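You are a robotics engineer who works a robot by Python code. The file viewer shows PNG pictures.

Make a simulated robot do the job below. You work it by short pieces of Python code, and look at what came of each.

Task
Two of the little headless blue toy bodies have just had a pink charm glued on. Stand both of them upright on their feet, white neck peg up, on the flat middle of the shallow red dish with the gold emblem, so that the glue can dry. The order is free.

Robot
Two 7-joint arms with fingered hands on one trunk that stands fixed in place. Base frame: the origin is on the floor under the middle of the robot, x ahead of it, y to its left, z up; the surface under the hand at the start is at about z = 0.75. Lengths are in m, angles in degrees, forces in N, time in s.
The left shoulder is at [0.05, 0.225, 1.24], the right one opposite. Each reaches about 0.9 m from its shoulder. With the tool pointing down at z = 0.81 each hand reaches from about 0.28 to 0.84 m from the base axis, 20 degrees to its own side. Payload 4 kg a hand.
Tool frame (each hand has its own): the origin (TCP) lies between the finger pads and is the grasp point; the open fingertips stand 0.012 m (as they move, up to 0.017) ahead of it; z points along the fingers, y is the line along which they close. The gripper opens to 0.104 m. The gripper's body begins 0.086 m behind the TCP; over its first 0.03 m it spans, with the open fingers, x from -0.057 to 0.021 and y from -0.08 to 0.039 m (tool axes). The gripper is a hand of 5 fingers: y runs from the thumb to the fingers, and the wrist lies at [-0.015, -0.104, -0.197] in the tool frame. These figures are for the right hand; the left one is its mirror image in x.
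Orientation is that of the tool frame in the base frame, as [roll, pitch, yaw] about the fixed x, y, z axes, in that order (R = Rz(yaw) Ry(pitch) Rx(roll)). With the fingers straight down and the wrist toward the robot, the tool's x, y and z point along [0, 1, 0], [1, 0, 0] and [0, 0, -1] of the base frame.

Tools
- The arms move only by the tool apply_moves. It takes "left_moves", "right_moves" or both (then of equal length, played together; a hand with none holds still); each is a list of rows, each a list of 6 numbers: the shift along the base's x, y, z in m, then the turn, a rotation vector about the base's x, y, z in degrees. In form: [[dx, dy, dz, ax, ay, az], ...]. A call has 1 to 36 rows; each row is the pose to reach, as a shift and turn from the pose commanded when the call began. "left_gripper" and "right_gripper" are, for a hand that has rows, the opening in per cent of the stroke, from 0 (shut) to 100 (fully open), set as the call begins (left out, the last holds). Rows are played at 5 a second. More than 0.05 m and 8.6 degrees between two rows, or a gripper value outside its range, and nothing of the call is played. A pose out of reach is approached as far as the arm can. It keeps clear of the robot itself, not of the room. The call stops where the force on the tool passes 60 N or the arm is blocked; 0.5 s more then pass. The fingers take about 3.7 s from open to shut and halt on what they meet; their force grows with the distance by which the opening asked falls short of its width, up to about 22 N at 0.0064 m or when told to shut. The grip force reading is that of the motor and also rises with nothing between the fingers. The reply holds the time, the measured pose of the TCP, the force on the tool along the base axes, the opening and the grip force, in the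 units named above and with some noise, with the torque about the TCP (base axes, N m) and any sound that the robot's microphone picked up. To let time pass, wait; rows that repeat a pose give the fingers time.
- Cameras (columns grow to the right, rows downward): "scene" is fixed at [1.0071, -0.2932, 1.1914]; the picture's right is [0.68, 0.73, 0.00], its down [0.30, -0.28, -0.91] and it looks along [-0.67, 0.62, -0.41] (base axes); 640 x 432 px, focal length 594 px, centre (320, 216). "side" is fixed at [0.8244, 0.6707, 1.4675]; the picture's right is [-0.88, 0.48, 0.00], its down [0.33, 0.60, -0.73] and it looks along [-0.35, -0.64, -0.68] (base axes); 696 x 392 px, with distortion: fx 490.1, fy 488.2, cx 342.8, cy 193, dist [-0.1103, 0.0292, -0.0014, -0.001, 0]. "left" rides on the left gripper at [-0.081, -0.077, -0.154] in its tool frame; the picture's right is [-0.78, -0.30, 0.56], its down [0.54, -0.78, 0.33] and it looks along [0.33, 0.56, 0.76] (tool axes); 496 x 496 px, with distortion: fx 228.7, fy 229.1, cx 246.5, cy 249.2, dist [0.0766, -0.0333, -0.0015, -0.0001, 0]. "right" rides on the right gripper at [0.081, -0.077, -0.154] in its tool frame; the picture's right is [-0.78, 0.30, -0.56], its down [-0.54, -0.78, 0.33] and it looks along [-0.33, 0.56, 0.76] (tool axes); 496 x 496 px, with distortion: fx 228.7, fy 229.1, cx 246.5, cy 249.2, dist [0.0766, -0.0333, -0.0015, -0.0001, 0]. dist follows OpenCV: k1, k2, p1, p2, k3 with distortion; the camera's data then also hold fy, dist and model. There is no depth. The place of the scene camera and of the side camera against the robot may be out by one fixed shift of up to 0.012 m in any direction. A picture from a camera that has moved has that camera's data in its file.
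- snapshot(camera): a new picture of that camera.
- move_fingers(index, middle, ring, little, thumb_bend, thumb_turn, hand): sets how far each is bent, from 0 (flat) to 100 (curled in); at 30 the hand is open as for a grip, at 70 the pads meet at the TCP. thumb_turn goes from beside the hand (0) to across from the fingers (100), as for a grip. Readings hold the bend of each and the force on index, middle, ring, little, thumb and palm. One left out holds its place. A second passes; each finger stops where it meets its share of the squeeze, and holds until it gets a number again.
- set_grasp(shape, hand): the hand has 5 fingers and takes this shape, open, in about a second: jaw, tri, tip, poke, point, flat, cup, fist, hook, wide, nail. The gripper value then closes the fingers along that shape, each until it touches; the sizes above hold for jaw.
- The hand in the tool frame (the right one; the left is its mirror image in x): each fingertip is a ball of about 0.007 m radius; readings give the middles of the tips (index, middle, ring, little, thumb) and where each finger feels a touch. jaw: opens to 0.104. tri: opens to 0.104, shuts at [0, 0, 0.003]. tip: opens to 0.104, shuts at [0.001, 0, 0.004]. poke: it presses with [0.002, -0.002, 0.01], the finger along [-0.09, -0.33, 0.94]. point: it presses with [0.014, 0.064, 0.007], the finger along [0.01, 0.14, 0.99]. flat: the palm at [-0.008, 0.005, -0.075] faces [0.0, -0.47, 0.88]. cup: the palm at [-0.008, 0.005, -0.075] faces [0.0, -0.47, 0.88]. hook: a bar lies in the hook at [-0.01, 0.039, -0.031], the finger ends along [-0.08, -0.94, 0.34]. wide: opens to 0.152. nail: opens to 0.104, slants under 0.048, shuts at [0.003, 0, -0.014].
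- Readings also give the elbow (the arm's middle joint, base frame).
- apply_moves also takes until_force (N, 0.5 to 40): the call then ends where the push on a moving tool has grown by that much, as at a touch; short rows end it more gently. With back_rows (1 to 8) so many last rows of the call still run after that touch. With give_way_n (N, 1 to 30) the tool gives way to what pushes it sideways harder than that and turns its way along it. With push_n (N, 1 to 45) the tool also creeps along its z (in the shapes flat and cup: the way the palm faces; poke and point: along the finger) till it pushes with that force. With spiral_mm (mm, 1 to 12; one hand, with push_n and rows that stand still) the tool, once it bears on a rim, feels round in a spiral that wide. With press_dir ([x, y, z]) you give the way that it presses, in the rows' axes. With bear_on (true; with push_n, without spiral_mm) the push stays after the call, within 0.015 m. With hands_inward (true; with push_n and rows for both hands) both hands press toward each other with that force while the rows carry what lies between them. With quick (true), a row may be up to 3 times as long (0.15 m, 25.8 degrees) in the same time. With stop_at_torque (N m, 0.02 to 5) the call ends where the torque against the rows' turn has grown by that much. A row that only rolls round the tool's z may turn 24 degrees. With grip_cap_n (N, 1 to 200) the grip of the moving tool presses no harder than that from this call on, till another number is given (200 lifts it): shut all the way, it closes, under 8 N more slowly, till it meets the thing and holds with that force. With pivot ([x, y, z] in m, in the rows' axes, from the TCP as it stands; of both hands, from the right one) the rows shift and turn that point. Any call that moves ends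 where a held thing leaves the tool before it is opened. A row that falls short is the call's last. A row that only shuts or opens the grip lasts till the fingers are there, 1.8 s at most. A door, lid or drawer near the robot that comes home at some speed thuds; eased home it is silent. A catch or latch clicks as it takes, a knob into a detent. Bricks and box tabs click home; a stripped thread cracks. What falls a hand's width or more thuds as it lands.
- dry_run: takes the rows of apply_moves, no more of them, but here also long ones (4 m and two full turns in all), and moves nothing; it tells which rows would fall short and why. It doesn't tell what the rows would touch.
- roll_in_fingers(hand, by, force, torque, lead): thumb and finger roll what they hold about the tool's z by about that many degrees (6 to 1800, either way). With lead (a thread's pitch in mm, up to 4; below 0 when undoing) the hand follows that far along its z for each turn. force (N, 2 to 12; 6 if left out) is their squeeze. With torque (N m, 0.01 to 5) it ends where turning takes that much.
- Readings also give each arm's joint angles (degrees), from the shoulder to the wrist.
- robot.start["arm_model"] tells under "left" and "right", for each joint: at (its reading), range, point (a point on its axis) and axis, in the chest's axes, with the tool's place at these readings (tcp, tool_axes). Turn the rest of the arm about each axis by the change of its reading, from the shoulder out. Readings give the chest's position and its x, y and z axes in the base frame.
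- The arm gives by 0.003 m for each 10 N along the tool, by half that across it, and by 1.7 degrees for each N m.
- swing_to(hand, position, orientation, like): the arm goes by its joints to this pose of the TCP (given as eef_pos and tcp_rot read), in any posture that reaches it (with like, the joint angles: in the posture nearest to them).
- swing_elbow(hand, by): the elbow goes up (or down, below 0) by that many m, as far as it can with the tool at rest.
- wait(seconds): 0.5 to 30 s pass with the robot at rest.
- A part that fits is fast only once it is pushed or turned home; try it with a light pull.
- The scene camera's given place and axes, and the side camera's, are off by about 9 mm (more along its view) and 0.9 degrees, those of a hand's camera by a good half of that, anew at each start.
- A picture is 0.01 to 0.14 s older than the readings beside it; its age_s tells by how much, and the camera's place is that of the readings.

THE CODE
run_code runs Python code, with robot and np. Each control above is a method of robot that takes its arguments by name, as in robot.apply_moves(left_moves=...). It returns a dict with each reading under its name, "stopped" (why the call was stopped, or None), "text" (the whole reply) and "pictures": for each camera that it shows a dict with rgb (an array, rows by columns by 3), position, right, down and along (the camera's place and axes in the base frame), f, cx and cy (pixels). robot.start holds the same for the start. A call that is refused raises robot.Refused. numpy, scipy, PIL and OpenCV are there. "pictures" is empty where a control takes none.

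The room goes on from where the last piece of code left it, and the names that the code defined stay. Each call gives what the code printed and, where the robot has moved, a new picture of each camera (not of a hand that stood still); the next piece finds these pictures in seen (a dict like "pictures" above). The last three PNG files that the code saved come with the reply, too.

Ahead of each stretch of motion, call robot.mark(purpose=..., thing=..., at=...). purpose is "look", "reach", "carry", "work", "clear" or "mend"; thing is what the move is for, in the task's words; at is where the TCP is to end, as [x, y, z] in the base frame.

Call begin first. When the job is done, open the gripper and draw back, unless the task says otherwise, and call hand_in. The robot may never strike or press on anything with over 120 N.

Request:
begin()

```text
The code runs in /workdir/runs/start0.
clock: 0.0
left_eef_pos: [0.4545, 0.4499, 1.0267]
left_tcp_rot: [-180.0, 0.1, 107.7]
left_wrist_force: [0.0, 0.3, -0.8]
left_wrist_torque: [0.01, 0.0, 0.0]
left_grip_width: 0.1035
left_gripper_force: 0.0
left_shape: jaw
left_bend: [30.0, 30.0, 30.0, 30.0, 30.0, 97.0]
left_finger forces: [0.0, 0.0, 0.0, 0.1, 0.0, 0.0]
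left_fingertips: [[-0.0057, 0.0584, 0.0028], [0.0109, 0.0595, 0.0043], [0.0276, 0.0597, 0.0006], [0.043, 0.0569, -0.0194], [-0.0002, -0.0586, 0.0022]]
left_joint angles: [-2.0, 67.0, 14.2, 121.9, 51.0, -83.7, 40.2]
left_elbow: [0.0671, 0.5505, 1.1059]
right_eef_pos: [0.5377, 0.001, 0.99]
right_tcp_rot: [-179.9, -0.1, 107.7]
right_wrist_force: [-1.1, -0.5, 0.4]
right_wrist_torque: [-0.02, 0.0, -0.02]
right_grip_width: 0.1039
right_gripper_force: 0.0
right_shape: jaw
right_bend: [30.0, 30.0, 30.0, 30.0, 30.0, 97.0]
right_finger forces: [0.0, 0.1, 0.0, 0.0, 0.1, 0.1]
right_fingertips: [[0.0059, 0.0578, 0.0031], [-0.0108, 0.059, 0.0039], [-0.0278, 0.058, -0.0003], [-0.0421, 0.0567, -0.0176], [0.0003, -0.0596, 0.0018]]
right_joint angles: [47.2, 14.4, -48.1, 107.6, 25.3, -95.5, 38.6]
right_elbow: [0.3124, -0.2992, 1.0185]
chest position: [0.001, -0.0004, 1.2395]
chest axes: [[1.0, 0.0, 0.0], [0.0, 1.0, 0.0], [0.0, 0.0, 1.0]]
at 0 s; pictures: scene, right, left, side
```

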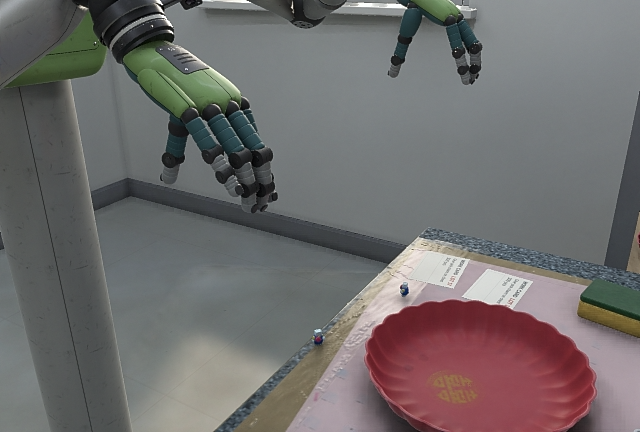

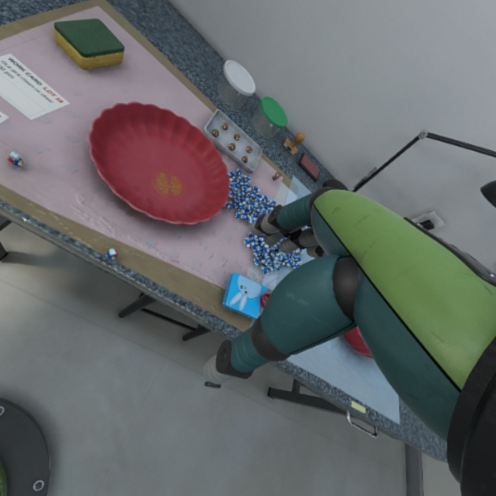

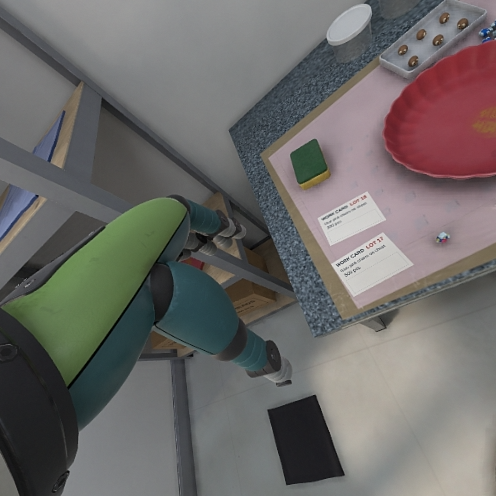

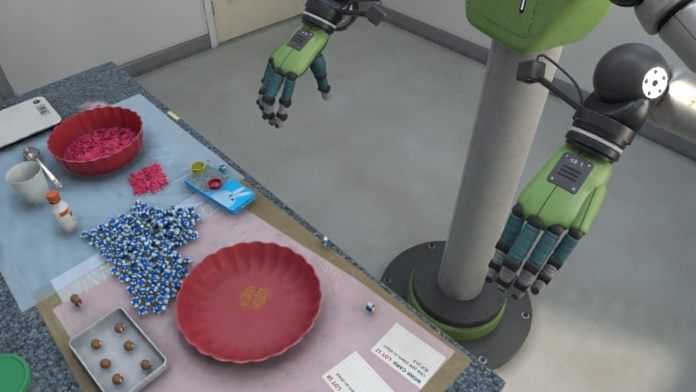

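```python
from PIL import Image
import cv2
P=robot.start["pictures"]
print(robot.start.keys())
for k,v in P.items():
    print(k,{a:(b if a!='rgb' else b.shape) for a,b in v.items()})
def crop(p,cx,cy,r,s=12):
    im=Image.fromarray(p['rgb'].astype(np.uint8))
    c=im.crop((int(cx-r),int(cy-r),int(cx+r),int(cy+r)))
    return c.resize((2*r*s,2*r*s),Image.BICUBIC)
def sheet(L,name,n=4):
    w=max(i.size[0] for i in L);h=max(i.size[1] for i in L)
    n=min(n,len(L))
    S=Image.new('RGB',(w*n,h*((len(L)+n-1)//n)))
    for j,i in enumerate(L): S.paste(i,(w*(j%n),h*(j//n)))
    S.save(name)
sheet([crop(P['scene'],318,337,16),crop(P['scene'],404,289,16),crop(P['side'],325,241,16),crop(P['side'],369,307,16),crop(P['side'],222,168,16),crop(P['right'],112,255,16),crop(P['right'],16,158,16),crop(P['left'],442,237,16)],'a.png')
Image.fromarray(P['side']['rgb']).resize((1392,784),Image.BICUBIC).save('b.png')
print(robot.start['arm_model'])
```

```text
dict_keys(['stopped', 'text', 'clock', 'left_eef_pos', 'left_tcp_rot', 'left_wrist_force', 'left_wrist_torque', 'left_grip_width', 'left_gripper_force', 'left_shape', 'left_bend', 'left_finger forces', 'left_fingertips', 'left_joint angles', 'left_elbow', 'right_eef_pos', 'right_tcp_rot', 'right_wrist_force', 'right_wrist_torque', 'right_grip_width', 'right_gripper_force', 'right_shape', 'right_bend', 'right_finger forces', 'right_fingertips', 'right_joint angles', 'right_elbow', 'chest position', 'chest axes', 'pictures', 'arm_model'])
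scene {'position': array([ 1.0071, -0.2932,  1.1914]), 'right': array([0.6827, 0.7307, 0.    ]), 'down': array([ 0.2984, -0.2789, -0.9128]), 'along': array([-0.6669,  0.6232, -0.4084]), 'f': 593.5, 'cx': 320.0, 'cy': 216.0, 'age_s': 0.112, 'rgb': (432, 640, 3)}
right {'position': array([0.4399, 0.0533, 1.1449]), 'right': array([ 0.5167, -0.6495,  0.5577]), 'down': array([-0.5781, -0.7452, -0.3324]), 'along': array([ 0.6315, -0.1507, -0.7606]), 'f': 228.7, 'cx': 246.5, 'cy': 249.2, 'fy': 229.1, 'dist': array([ 0.0766, -0.0333, -0.0015, -0.0001,  0.    ]), 'model': 'radial', 'age_s': 0.036, 'rgb': (496, 496, 3)}
left {'position': array([0.4058, 0.349 , 1.1822]), 'right': array([-0.0443, -0.8288, -0.5577]), 'down': array([-0.9032,  0.2718, -0.3322]), 'along': array([ 0.4269,  0.4891, -0.7607]), 'f': 228.7, 'cx': 246.5, 'cy': 249.2, 'fy': 229.1, 'dist': array([ 0.0766, -0.0333, -0.0015, -0.0001,  0.    ]), 'model': 'radial', 'age_s': 0.033, 'rgb': (496, 496, 3)}
side {'position': array([0.8244, 0.6707, 1.4675]), 'right': array([-0.8769,  0.4807,  0.    ]), 'down': array([ 0.329 ,  0.6001, -0.7291]), 'along': array([-0.3505, -0.6394, -0.6844]), 'f': 490.1, 'cx': 342.8, 'cy': 193.0, 'fy': 488.2, 'dist': array([-0.1103,  0.0292, -0.0014, -0.001 ,  0.    ]), 'model': 'radial', 'age_s': 0.093, 'rgb': (392, 696, 3)}
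{'left': {'at': [-1.99, 67.02, 14.16, 121.95, 50.97, -83.68, 40.22], 'range': [[-66.0, 170.0], [-23.0, 147.0], [-147.0, 147.0], [2.0, 144.0], [-164.0, 164.0], [-115.0, 115.0], [-172.0, 172.0]], 'point': [[0.05, 0.155, 0.0], [0.05, 0.225, 0.0], [0.0486, 0.3217, -0.041], [0.0648, 0.5491, -0.1327], [0.1632, 0.5229, -0.0984], [0.3508, 0.4318, -0.0156], [0.3823, 0.4418, -0.0595]], 'axis': [[0.0, -1.0, 0.0], [0.9994, 0.0, -0.0347], [0.0135, -0.9206, 0.3902], [0.2136, -0.3786, -0.9006], [-0.836, 0.4061, -0.369], [-0.2581, -0.8845, -0.3887], [-0.5732, -0.1836, 0.7986]], 'slides': [False, False, False, False, False, False, False], 'tcp': [0.4549, 0.4493, -0.2128], 'tool_axes': [[-0.3051, 0.9523, 0.0], [0.9523, 0.3051, 0.0001], [0.0001, 0.0, -1.0]]}, 'right': {'at': [47.23, 14.42, -48.11, 107.55, 25.3, -95.54, 38.58], 'range': [[-66.0, 170.0], [-23.0, 147.0], [-147.0, 147.0], [2.0, 144.0], [-164.0, 164.0], [-115.0, 115.0], [-172.0, 172.0]], 'point': [[0.05, -0.155, 0.0], [0.05, -0.225, 0.0], [0.1247, -0.2511, -0.0691], [0.3106, -0.2977, -0.2229], [0.3644, -0.2176, -0.1756], [0.4425, -0.0465, -0.0532], [0.474, -0.0364, -0.0971]], 'axis': [[0.0, -1.0, 0.0], [-0.6791, 0.0, -0.734], [0.7109, -0.2489, -0.6577], [0.3835, -0.6467, 0.6593], [0.3476, 0.7625, 0.5457], [0.7124, -0.5932, 0.375], [0.5732, 0.1835, -0.7986]], 'slides': [False, False, False, False, False, False, False], 'tcp': [0.5374, -0.0003, -0.2504], 'tool_axes': [[-0.3045, 0.9525, 0.0003], [0.9525, 0.3045, 0.0001], [0.0, 0.0003, -1.0]]}}
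at 0 s; pictures: a.png, b.png
```

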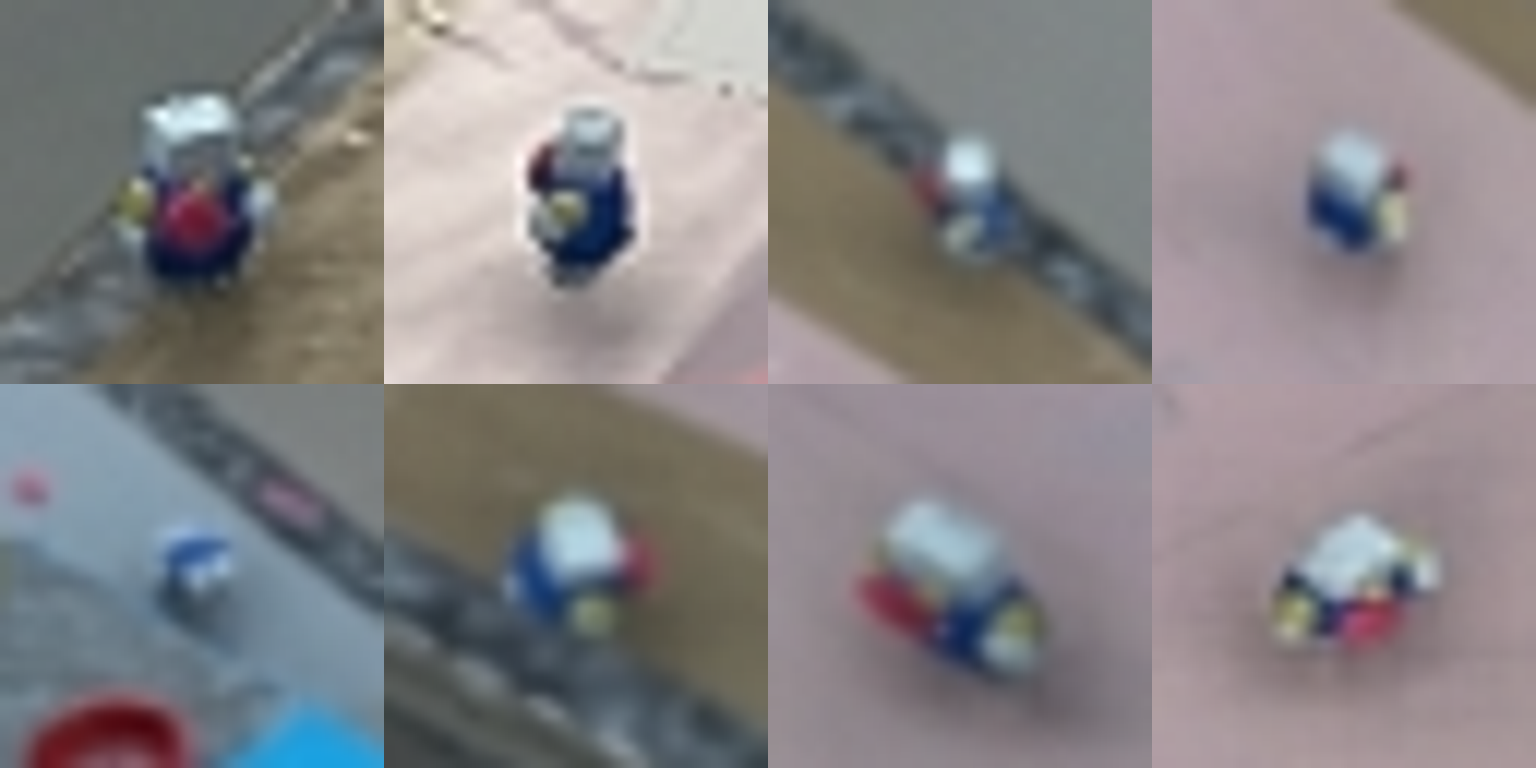

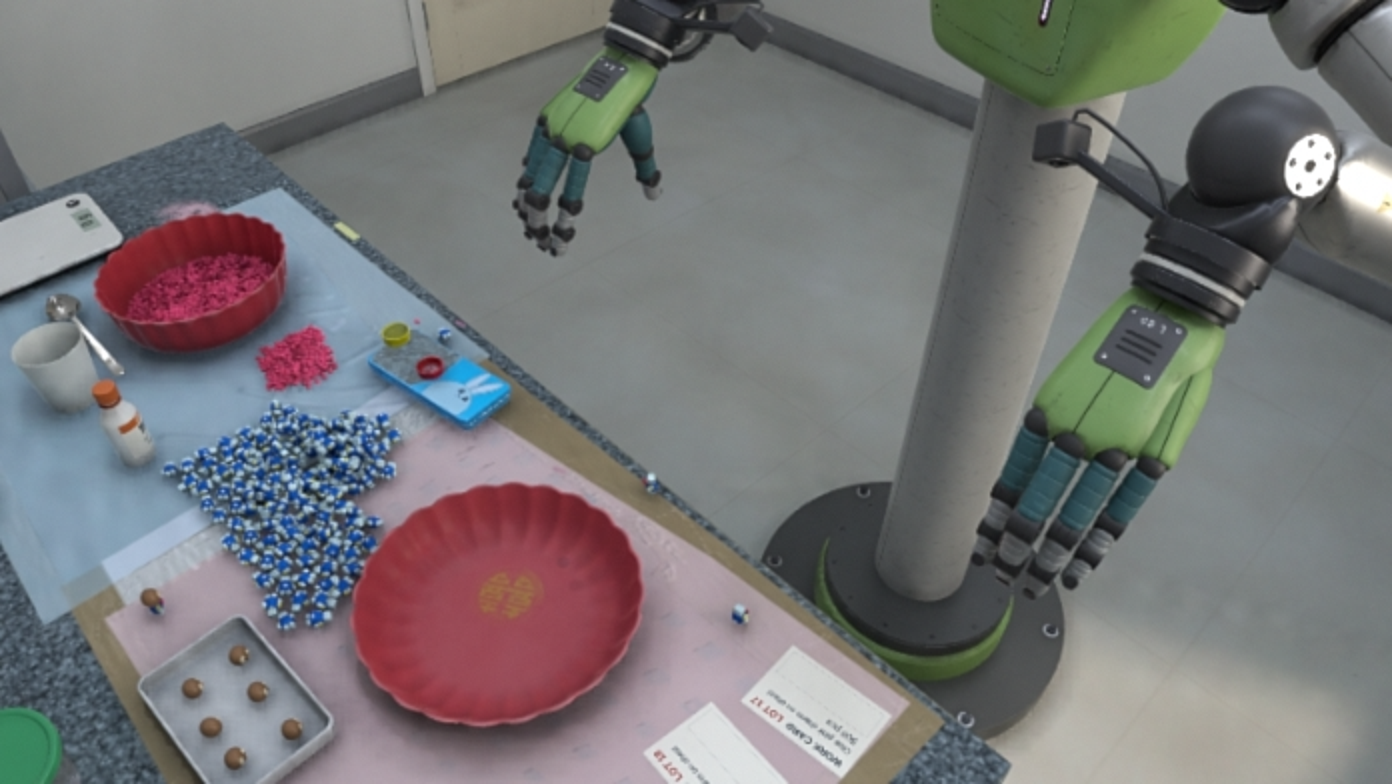

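```python
from scipy.spatial.transform import Rotation as Rot
from scipy.optimize import least_squares
def K(p): return np.array([[p['f'],0,p['cx']],[0,p.get('fy',p['f']),p['cy']],[0,0,1.]])
def RC(p): return np.array([p['right'],p['down'],p['along']])
def ray(p,u,v):
    x=cv2.undistortPointsIter(np.array([[[u,v]]],float),K(p),np.array(p.get('dist',np.zeros(5)),float),None,None,(3,100,1e-9))[0,0] if hasattr(cv2,'undistortPointsIter') else cv2.undistortPoints(np.array([[[u,v]]],float),K(p),np.array(p.get('dist',np.zeros(5)),float))[0,0]
    d=RC(p).T@np.array([x[0],x[1],1]);return np.array(p['position']),d/np.linalg.norm(d)
def proj(p,X):
    X=np.atleast_2d(X).astype(float)
    c=(X-p['position'])@RC(p).T
    return cv2.projectPoints(c,np.zeros(3),np.zeros(3),K(p),np.array(p.get('dist',np.zeros(5)),float))[0][:,0]
def onz(p,u,v,z):
    o,d=ray(p,u,v);return o+d*(z-o[2])/d[2]
def tri(obs):
    A=np.zeros((3,3));b=np.zeros(3)
    for p,u,v in obs:
        o,d=ray(p,u,v);M=np.eye(3)-np.outer(d,d);A+=M;b+=M@o
    X=np.linalg.solve(A,b)
    return X,[np.round(proj(p,X)[0]-[u,v],1) for p,u,v in obs]
np.set_printoptions(precision=4,suppress=True,linewidth=150)
def px(cx,cy,x,y,r=16,s=12): return (cx-r+(x%384)/s, cy-r+(y%384)/s)
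oA=[(P['scene'],*px(318,337,190,115)),(P['side'],*px(325,241,968,157)),(P['right'],*px(112,255,580,530))]
oB=[(P['scene'],*px(404,289,592,122)),(P['side'],*px(369,307,1352,155)),(P['right'],*px(16,158,925,530)),(P['left'],*px(442,237,1350,550))]
print(tri(oA));print(tri(oB))
for o in oA+oB: print(onz(*o,0.768))
print(tri([(P['scene'],453,388),(P['side'],255.5,297.5),(P['right'],168,184)]))
# averaged pictures
def avg(cam,n=8):
    L=[]
    for i in range(n):
        r=robot.snapshot(camera=cam);p=r['pictures'][cam];L.append(p['rgb'].astype(float))
    p=dict(p);p['rgb']=np.clip(np.mean(L,0),0,255).round().astype(np.uint8);return p,r
Image.fromarray(P['scene']['rgb'][200:,280:]).resize((1440,928),Image.BICUBIC).save('a.png')
Image.fromarray(P['right']['rgb'][:340,:340]).resize((1360,1360),Image.BICUBIC).save('b.png')
Image.fromarray(P['left']['rgb'][:350,216:]).resize((1120,1400),Image.BICUBIC).save('c.png')
```

```text
(array([0.5573, 0.1215, 0.7693]), [array([-1.1, -4.6]), array([1.3, 3.3]), array([5.2, 2. ])])
(array([0.5578, 0.2852, 0.7733]), [array([-2.5, -5.5]), array([2.1, 0.4]), array([13.2,  7.5]), array([-7.7,  1.2])])
[0.564  0.1172 0.768 ]
[0.5552 0.1118 0.768 ]
[0.5546 0.1283 0.768 ]
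[0.5644 0.2833 0.768 ]
[0.5584 0.2799 0.768 ]
[0.5541 0.3031 0.768 ]
[0.5588 0.2759 0.768 ]
(array([0.7232, 0.1728, 0.7542]), [array([-0.8, -5.7]), array([0.4, 3.4]), array([3. , 2.8])])
at 0 s; pictures: a.png, b.png, c.png
```

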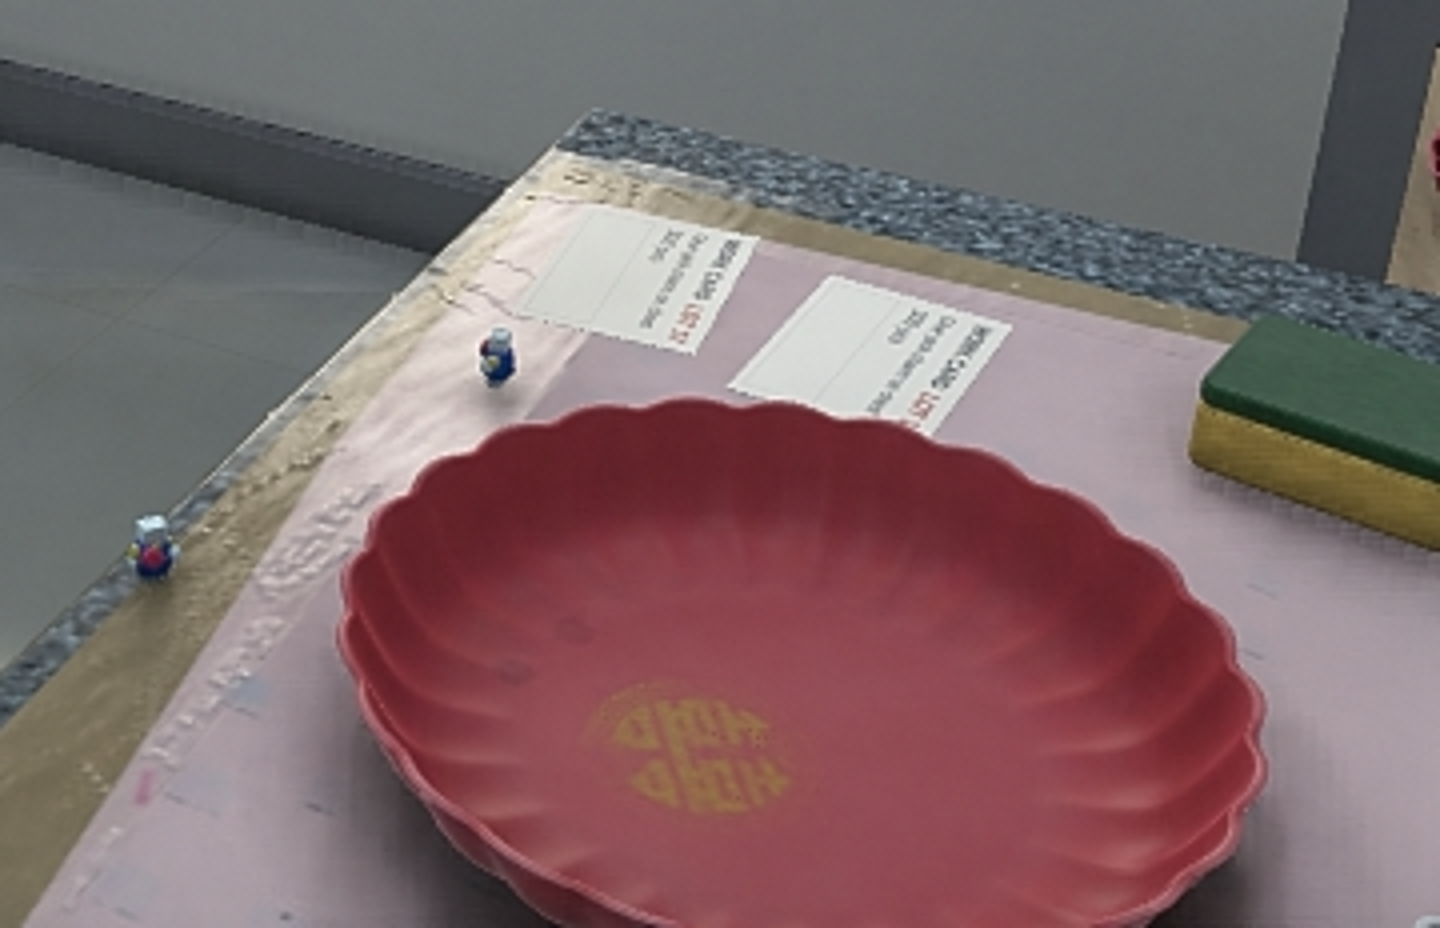

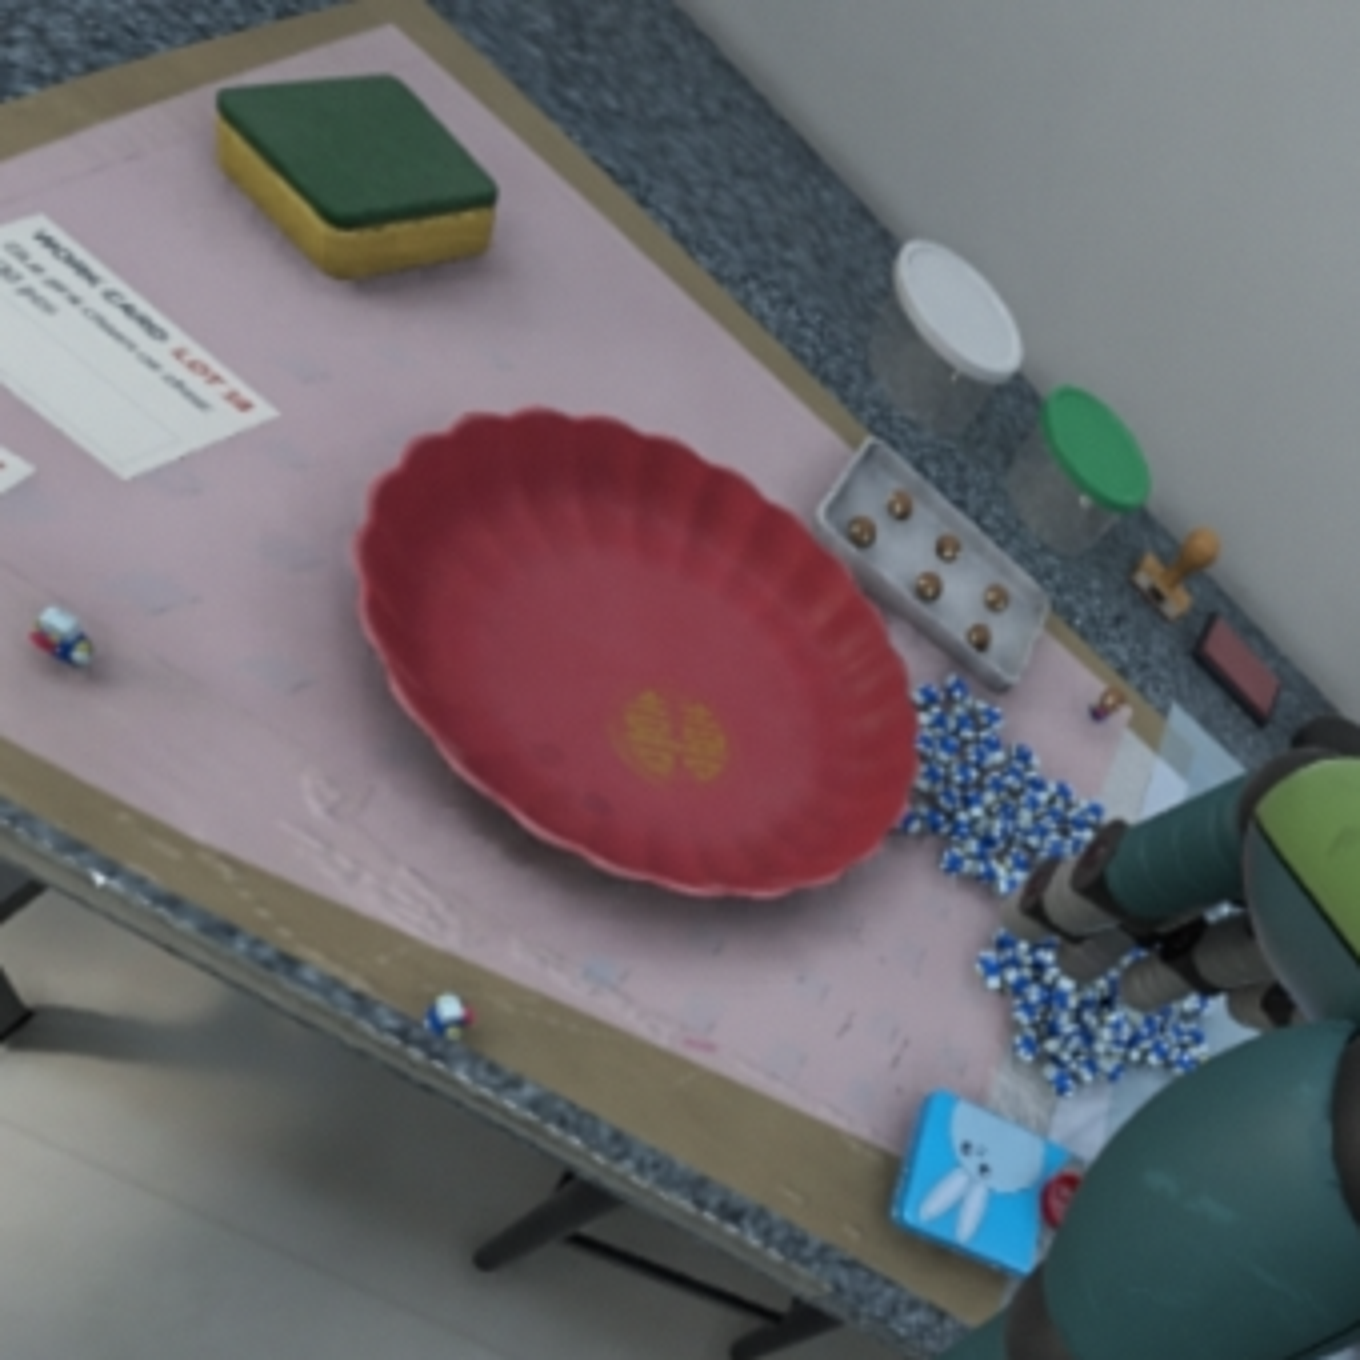

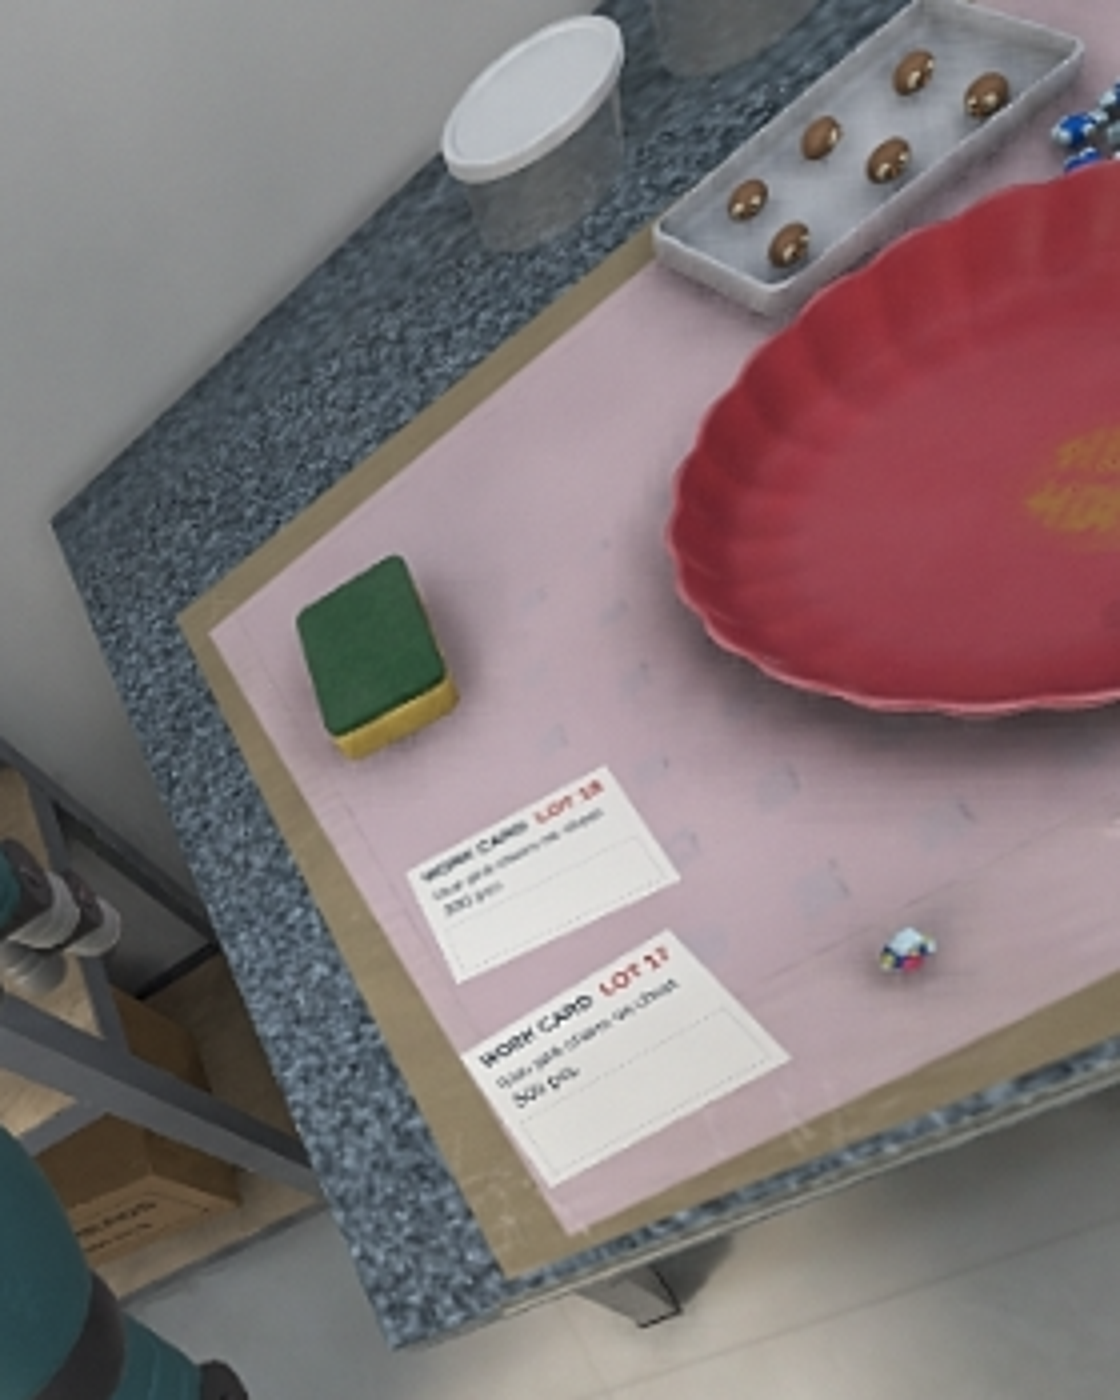

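```python
import time
t=time.time()
S0={}
for c in ['scene','side','left','right']:
    S0[c],r=avg(c,6)
print(time.time()-t, r.get('clock'))
print(r.keys())
P=S0
sheet([crop(P['scene'],318,337,16),crop(P['scene'],404,289,16),crop(P['side'],325,241,16),crop(P['side'],369,307,16),crop(P['side'],222,168,16),crop(P['right'],112,255,16),crop(P['right'],16,158,16),crop(P['left'],442,237,16)],'a.png')
Image.fromarray(P['side']['rgb'][200:,150:520]).resize((1480,768),Image.BICUBIC).save('b.png')
Image.fromarray(P['side']['rgb'][140:340,50:290]).resize((1440,1200),Image.BICUBIC).save('c.png')
```

```text
9.11023759841919 None
dict_keys(['stopped', 'text', 'taken', 'pictures'])
at 0 s; pictures: a.png, b.png, c.png
```

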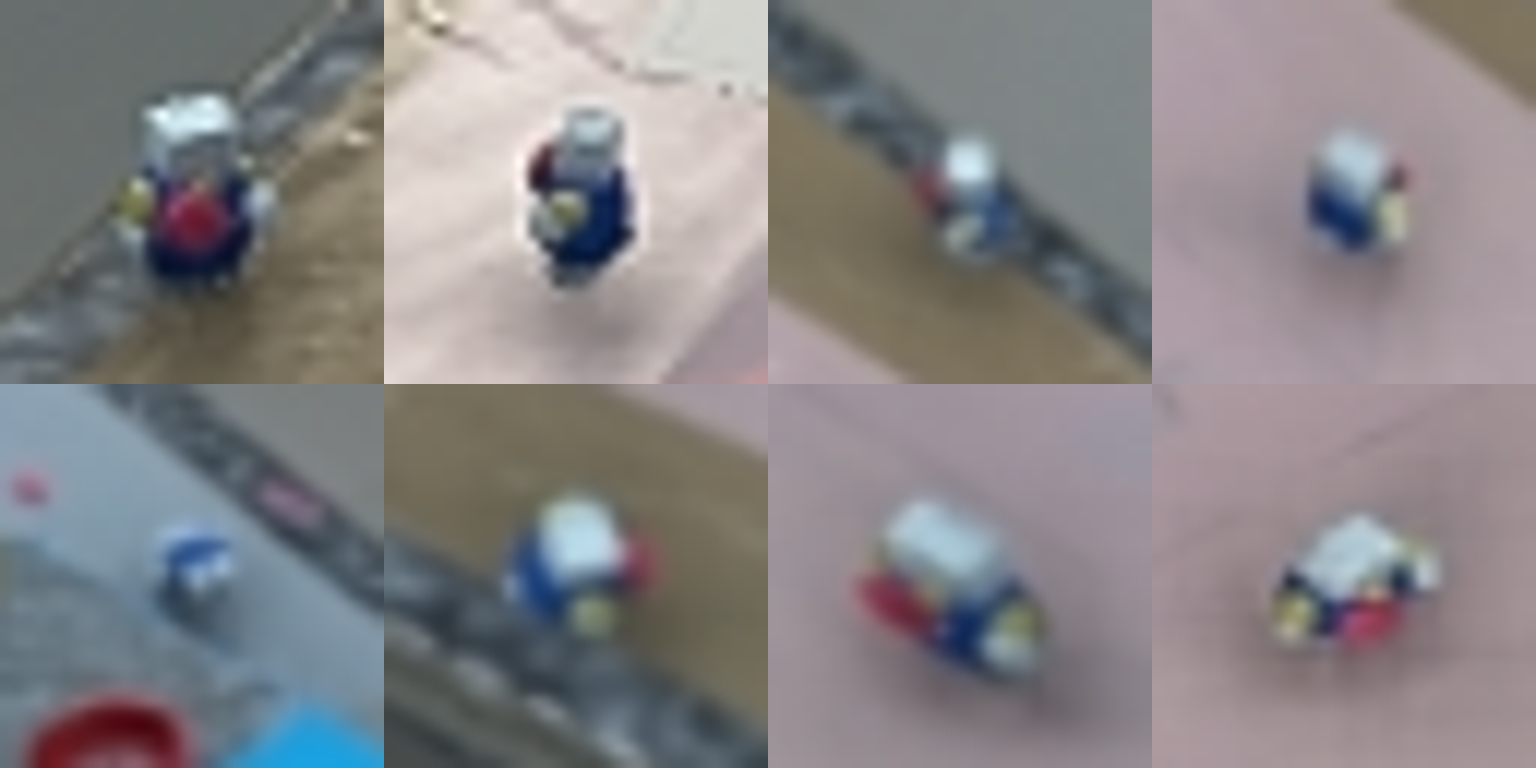

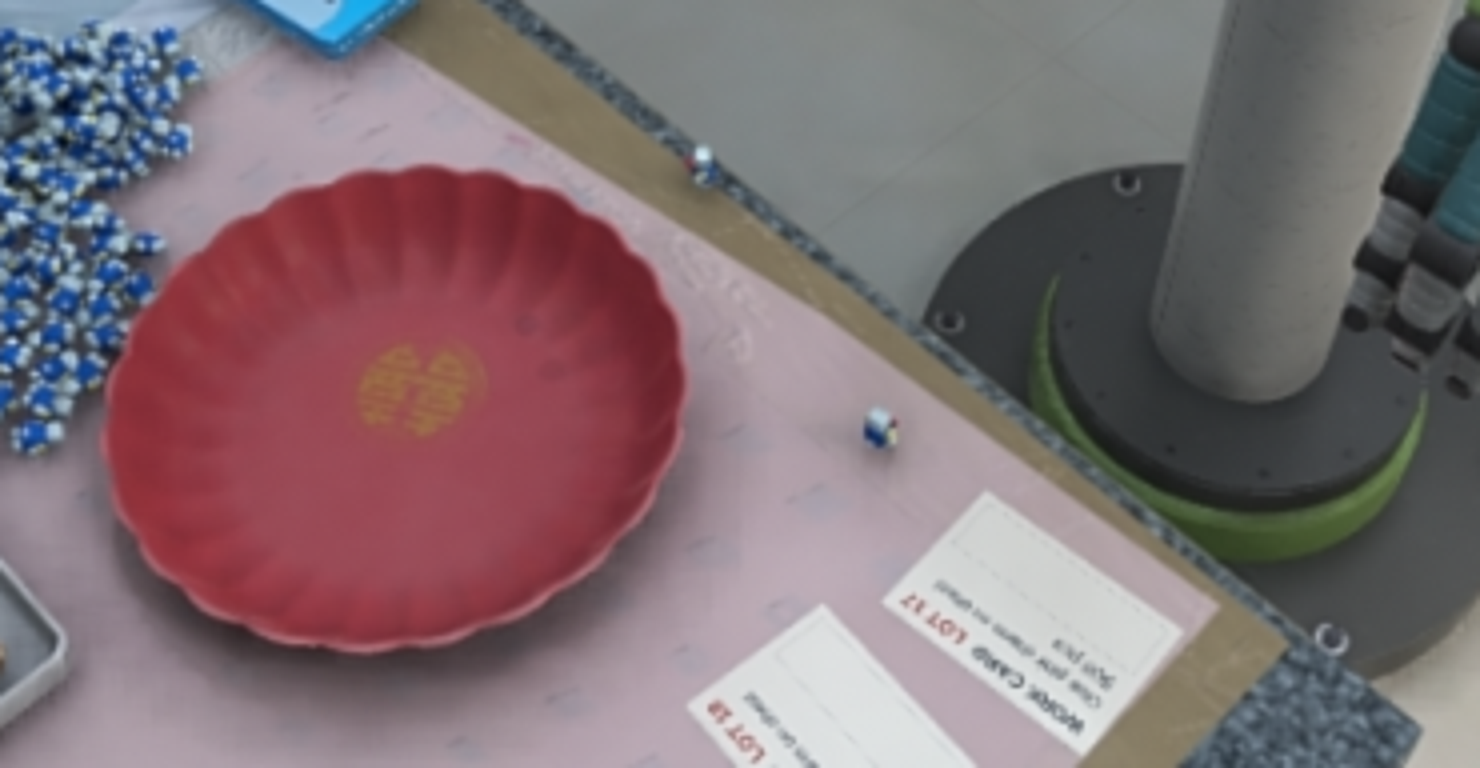

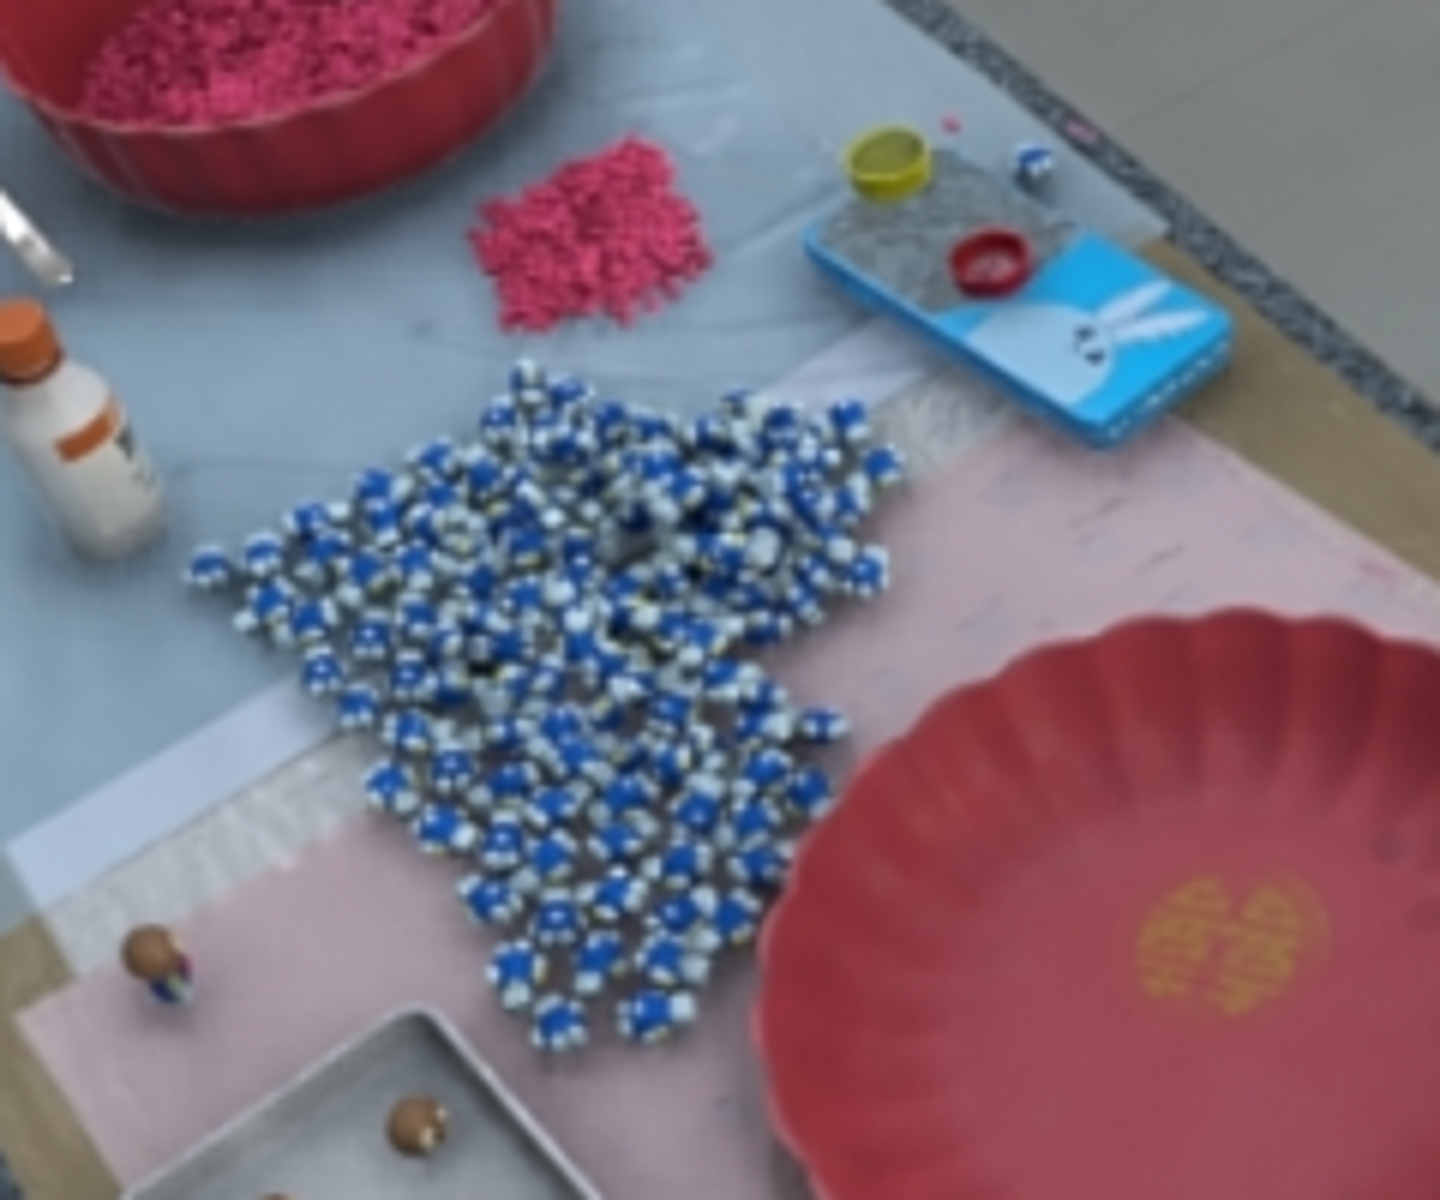

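```python
OBS=[]  # (cam, pic, name, u, v, sigma)
def add(cam,p,off,s,d,sig=0.5):
    for n,(x,y) in d.items(): OBS.append((cam,p,n,off[0]+x/s-0.5,off[1]+y/s-0.5,sig))
add('scene',S0['scene'],(280,200),4,dict(t17TL=(760,237),t17TR=(695,354),t17BR=(520,316),t17BL=(592,206),t18TL=(1013,325),t18BR=(727,386),t18BL=(832,275),emb=(697,756),sp1=(513,671),sp2=(575,629)))
add('left',S0['left'],(216,0),4,dict(t17TL=(460,1056),t17TR=(668,929),t17BR=(791,1058),t17BL=(551,1188),t18TL=(407,870),t18TR=(607,766),t18BR=(681,879),t18BL=(458,984),tpn=(571,1235),tpf=(208,632),h1=(748,199),h2=(790,245),h3=(821,137),h4=(888,160),h5=(913,72),h6=(987,94)))
add('side',S0['side'],(150,200),4,dict(t17TL=(1084,757),t17TR=(882,601),t17BR=(986,491),t17BL=(1184,632),t18TR=(687,705),t18BR=(822,604),tpn=(1218,605),emb=(415,390),sp1=(528,322),sp2=(552,369)))
add('side',S0['side'],(0,0),2,dict(h1=(235,758),h2=(292,729),h3=(210,727),h4=(258,691),h5=(192,688),h6=(239,655)))
add('side',S0['side'],(50,140),6,dict(e1=(1084,334),e2=(1095,356),tsp=(1378,570),fig=(154,953)))
add('right',S0['right'],(0,0),4,dict(t17TR=(36,469),t18TL=(41,212),t18TR=(281,413),t18BR=(126,480),tpf=(392,24),h1=(900,505),h2=(861,531),h3=(948,547),h4=(928,586),h5=(996,598),h6=(978,636),emb=(675,737),sp1=(597,802),sp2=(548,755),e1=(966,1148),e2=(983,1168),tsp=(701,1045),fig=(1112,697)))
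add('scene',S0['scene'],(280,200),4,dict(tsp=(146,787)))
add('scene',S0['scene'],(302,321),12,dict(A=(190,115)));add('side',S0['side'],(309,225),12,dict(A=(200,157)));add('right',S0['right'],(96,239),12,dict(A=(196,146)))
add('scene',S0['scene'],(388,273),12,dict(B=(208,122)));add('side',S0['side'],(353,291),12,dict(B=(200,155)));add('right',S0['right'],(0,142),12,dict(B=(157,146)));add('left',S0['left'],(426,221),12,dict(B=(198,166)))
CAMS=['scene','side','left','right']
CAL={c:np.zeros(6) for c in CAMS}
def corr(p,e):
    R=RC(p);u,_,vt=np.linalg.svd(R);R=u@vt
    q=dict(p);q['position']=p['position']+R.T@e[:3]
    R2=Rot.from_rotvec(e[3:]).as_matrix()@R
    q['right'],q['down'],q['along']=R2;return q
FIX={}
def BA(verbose=True):
    global PTS,ZT
    names=sorted({o[2] for o in OBS if o[2] not in FIX})
    X0=[]
    for n in names:
        ob=[(corr(o[1],CAL[o[0]]),o[3],o[4]) for o in OBS if o[2]==n]
        X0.append(tri(ob)[0] if len(ob)>1 and n[0]!='t' else onz(*ob[0],0.75))
    groups={}
    for i,o in enumerate(OBS): groups.setdefault(id(o[1]),[]).append(i)
    uv=np.array([[o[3],o[4]] for o in OBS]);sg=np.array([o[5] for o in OBS])
    def f(x,raw=False):
        e=x[:24].reshape(4,6);zt=x[24];X=dict(zip(names,x[25:].reshape(-1,3)));X.update(FIX)
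        r=np.zeros((len(OBS),2))
        for g in groups.values():
            o=OBS[g[0]];q=corr(o[1],e[CAMS.index(o[0])])
            r[g]=proj(q,np.array([X[OBS[i][2]] for i in g]))-uv[g]
        if raw: return r
        pr=np.array([[.007,.007,.01,.01,.01,.01]]*2+[[.003,.003,.004,.006,.006,.006]]*2)
        return np.r_[(r/sg[:,None]).ravel(),(e/pr).ravel(),(zt-.75)/.01,[(X[n][2]-zt)/.0004 for n in names if n[0]=='t']]
    x0=np.r_[np.array([CAL[c] for c in CAMS]).ravel(),.75,np.ravel(X0)]
    s=least_squares(f,x0,x_scale=0.001,loss='soft_l1',f_scale=2)
    sd=np.sqrt(np.diag(np.linalg.inv(s.jac.T@s.jac)))
    for i,c in enumerate(CAMS): CAL[c]=s.x[6*i:6*i+6];print(c,CAL[c][:3]*1e3,np.degrees(CAL[c][3:]),'sd',sd[6*i:6*i+3]*1e3)
    ZT=s.x[24];print('zt',ZT,sd[24]);PTS=dict(zip(names,s.x[25:].reshape(-1,3)))
    r=f(s.x,True);print('rms',np.sqrt((r**2).mean()))
    for i,o in enumerate(OBS):
        if np.abs(r[i]).max()>1.8*o[5]: print(' res',o[0],o[2],r[i])
    for j,n in enumerate(names):
        if verbose or n[0] in 'AB' or n in('emb','sp1','sp2'): print(n,PTS[n],sd[25+3*j:28+3*j]*1e3)
BA()
```

```text
scene [ -2.2409 -10.1831   1.7065] [-0.5115  0.1137 -0.8741] sd [4.0532 5.0054 6.482 ]
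side [ 3.6294 -1.4878  1.2114] [-0.2164 -0.0542  0.7355] sd [4.6232 4.5512 5.9233]
left [-2.7315  0.8561  4.0606] [ 0.08    0.1932 -0.0934] sd [2.8073 2.4643 3.1494]
right [2.0485 2.8166 6.4427] [ 0.0711 -0.2852 -0.0111] sd [2.5699 2.6986 3.0882]
zt 0.76181265722862 0.004497771064468599
rms 0.4013876406032795
 res scene t17BR [-1.2258 -0.2527]
 res side e1 [1.2412 0.7802]
 res side e2 [-1.2176 -0.7608]
 res right e1 [ 2.4667 -0.0326]
 res right e2 [-2.4801  0.033 ]
A [0.5531 0.1191 0.783 ] [2.93   2.6581 4.4752]
B [0.5539 0.2851 0.7823] [2.8984 2.6711 4.3771]
e1 [ 0.6726 -0.0662  0.7874] [3.8771 3.9071 5.0129]
e2 [ 0.6728 -0.0758  0.7734] [3.908  4.0163 5.1641]
emb [0.7181 0.1693 0.7632] [3.5625 2.7403 4.5015]
fig [0.9947 0.0496 0.7843] [5.4877 3.5688 4.7317]
h1 [0.9589 0.2221 0.7719] [5.1372 3.0932 4.6652]
h2 [0.9136 0.2173 0.7717] [4.8071 3.0029 4.6188]
h3 [0.9717 0.1872 0.7718] [5.246  3.1332 4.6904]
h4 [0.9308 0.1725 0.7723] [4.9475 3.0616 4.6477]
h5 [0.979  0.146  0.7719] [5.3228 3.2064 4.7169]
h6 [0.9383 0.1316 0.7724] [5.0241 3.1474 4.674 ]
sp1 [0.6613 0.1599 0.7656] [3.3023 2.6847 4.5066]
sp2 [0.6614 0.1878 0.7651] [3.2953 2.6679 4.5045]
t17BL [0.4926 0.4185 0.7617] [2.9505 3.2003 4.5194]
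t17BR [0.5273 0.3267 0.7618] [2.9322 2.8196 4.5174]
t17TL [0.5567 0.4424 0.7619] [3.0454 3.3288 4.5094]
t17TR [0.5907 0.3499 0.7619] [3.0518 2.9039 4.5011]
t18BL [0.5925 0.4361 0.7618] [3.1737 3.3688 4.5118]
t18BR [0.6119 0.3394 0.7618] [3.1148 2.8738 4.4993]
t18TL [0.66   0.4491 0.762 ] [3.4085 3.4687 4.5068]
t18TR [0.679  0.3527 0.7618] [3.4157 2.9689 4.503 ]
tpf [0.8862 0.5434 0.7618] [5.2614 4.4826 4.522 ]
tpn [0.4732 0.4155 0.7618] [2.9577 3.1853 4.5142]
tsp [0.6204 0.0532 0.7618] [3.2175 2.8919 4.5093]
at 0 s; pictures: none, as the robot has not moved
```

```python
from PIL import ImageDraw
for i,o in enumerate(OBS):
    if o[0]=='right' and o[2] in('e1','e2'): OBS[i]=(o[0],o[1],{'e1':'e2','e2':'e1'}[o[2]],*o[3:])
BA(False)
def Rt(r,h): return Rot.from_euler('xyz',r[h+'_tcp_rot'],degrees=True).as_matrix()
def tips(r,h): return np.array(r[h+'_fingertips'])@Rt(r,h).T+np.array(r[h+'_eef_pos'])
def over(cam,p,pts,cx,cy,r,s,rad=0.007):
    q=corr(p,CAL[cam]);im=crop(p,cx,cy,r,s);d=ImageDraw.Draw(im)
    for X in pts:
        u=proj(q,X)[0];rr=rad*p['f']/np.dot(X-q['position'],q['along'])*s
        x,y=(u[0]+.5-(cx-r))*s,(u[1]+.5-(cy-r))*s
        d.ellipse([x-rr,y-rr,x+rr,y+rr],outline=(255,255,0));d.ellipse([x-1,y-1,x+1,y+1],fill=(255,0,0))
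    return im
st=robot.start
T=np.r_[tips(st,'left'),tips(st,'right')]
sheet([over('scene',S0['scene'],T,170,172,24,8),over('scene',S0['scene'],T,252,196,24,8),over('scene',S0['scene'],T,396,66,24,8),over('scene',S0['scene'],T,468,72,24,8),
over('side',S0['side'],T,272,112,24,8),over('side',S0['side'],T,325,90,24,8),over('side',S0['side'],T,510,282,32,6),over('left',S0['left'],T[:5],280,372,24,8),over('left',S0['left'],T[:5],228,232,24,8),over('right',S0['right'],T[5:],218,372,24,8),over('right',S0['right'],T[5:],270,232,24,8)],'a.png')
def Rdown(phi,tilt=0,lean=0):
    a=np.radians(phi);y=np.array([np.cos(a),np.sin(a),0]);z=np.array([0,0,-1.]);R=np.c_[np.cross(y,z),y,z]
    return R@Rot.from_euler('y',tilt,degrees=True).as_matrix()@Rot.from_euler('x',lean,degrees=True).as_matrix()
CMD={h:(np.array(st[h+'_eef_pos']),Rt(st,h)) for h in('left','right')}
def row(h,p,R): return list(np.array(p)-CMD[h][0])+list(np.degrees(Rot.from_matrix(R@CMD[h][1].T).as_rotvec()))
for h,p,phi in [('right',[.553,.119,.78],50),('right',[.70,.16,.78],50),('right',[.70,.16,.78],30),('left',[.553,.119,.78],50),('left',[.554,.285,.78],-80),('left',[.554,.285,.78],100),('left',[.72,.2,.78],0),('left',[.72,.2,.78],50),('left',[.72,.2,.78],-80)]:
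    print(h,p,phi,robot.dry_run(**{h+'_moves':[row(h,p,Rdown(phi))]})['text'])
```

```text
scene [ -2.1111 -10.2344   1.6778] [-0.5089  0.1226 -0.8766] sd [4.0502 4.9707 6.4754]
side [ 3.1665 -1.737   1.0788] [-0.2029 -0.082   0.751 ] sd [4.5696 4.4073 5.9099]
left [-2.728   0.862   3.9938] [ 0.0836  0.1959 -0.0861] sd [2.8067 2.4502 3.1253]
right [1.9315 2.8355 6.4587] [ 0.0627 -0.2985 -0.0092] sd [2.5533 2.6939 3.0843]
zt 0.7618157649913627 0.004464018632206236
rms 0.21653789049627334
 res scene t17BR [-1.234  -0.2508]
A [0.5531 0.1192 0.783 ] [2.9255 2.6534 4.433 ]
B [0.5539 0.2851 0.7823] [2.8965 2.6691 4.344 ]
emb [0.7181 0.1693 0.7632] [3.5559 2.7371 4.4725]
sp1 [0.6613 0.1599 0.7656] [3.2961 2.681  4.4739]
sp2 [0.6614 0.1878 0.7651] [3.2897 2.6648 4.4723]
right [0.553, 0.119, 0.78] 50 every row is in reach
right fingertips at the last pose, as now bent (base frame): [[0.585, 0.166, 0.777], [0.599, 0.156, 0.776], [0.612, 0.145, 0.78], [0.622, 0.134, 0.799], [0.515, 0.072, 0.777]]
right [0.7, 0.16, 0.78] 50 right hand would fall short: row 1 (row 1: the arm is stretched; short by 0.033 m and 3.0 degrees; no clear posture reaches the last pose from here)
right fingertips at the last pose, as now bent (base frame): [[0.732, 0.207, 0.777], [0.746, 0.197, 0.776], [0.759, 0.186, 0.78], [0.769, 0.175, 0.799], [0.662, 0.113, 0.777]]
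right [0.7, 0.16, 0.78] 30 right hand would fall short: row 1 (row 1: the arm would meet the robot's body; short by 0.025 m and 1.0 degrees; no clear posture reaches the last pose from here)
right fingertips at the last pose, as now bent (base frame): [[0.747, 0.193, 0.777], [0.756, 0.179, 0.776], [0.765, 0.164, 0.78], [0.77, 0.15, 0.799], [0.649, 0.129, 0.777]]
left [0.553, 0.119, 0.78] 50 every row is in reach
left fingertips at the last pose, as now bent (base frame): [[0.595, 0.159, 0.777], [0.583, 0.171, 0.777], [0.57, 0.182, 0.781], [0.557, 0.19, 0.8], [0.515, 0.073, 0.778]]
left [0.554, 0.285, 0.78] -80 every row is in reach
left fingertips at the last pose, as now bent (base frame): [[0.559, 0.226, 0.777], [0.576, 0.228, 0.777], [0.592, 0.23, 0.781], [0.607, 0.236, 0.8], [0.544, 0.343, 0.778]]
left [0.554, 0.285, 0.78] 100 every row is in reach
left fingertips at the last pose, as now bent (base frame): [[0.55, 0.343, 0.777], [0.533, 0.341, 0.777], [0.516, 0.339, 0.781], [0.502, 0.333, 0.8], [0.565, 0.226, 0.778]]
left [0.72, 0.2, 0.78] 0 every row is in reach
left fingertips at the last pose, as now bent (base frame): [[0.778, 0.194, 0.777], [0.779, 0.211, 0.777], [0.78, 0.228, 0.781], [0.777, 0.242, 0.8], [0.661, 0.199, 0.778]]
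left [0.72, 0.2, 0.78] 50 every row is in reach
left fingertips at the last pose, as now bent (base frame): [[0.762, 0.24, 0.777], [0.75, 0.252, 0.777], [0.737, 0.263, 0.781], [0.724, 0.271, 0.8], [0.682, 0.154, 0.778]]
left [0.72, 0.2, 0.78] -80 left hand would fall short: row 1 (row 1: the arm is stretched; short by 0.037 m and 8.0 degrees; no clear posture reaches the last pose from here)
left fingertips at the last pose, as now bent (base frame): [[0.725, 0.141, 0.777], [0.742, 0.143, 0.777], [0.758, 0.145, 0.781], [0.773, 0.151, 0.8], [0.71, 0.258, 0.778]]
at 0 s; pictures: scene, side, a.png
```

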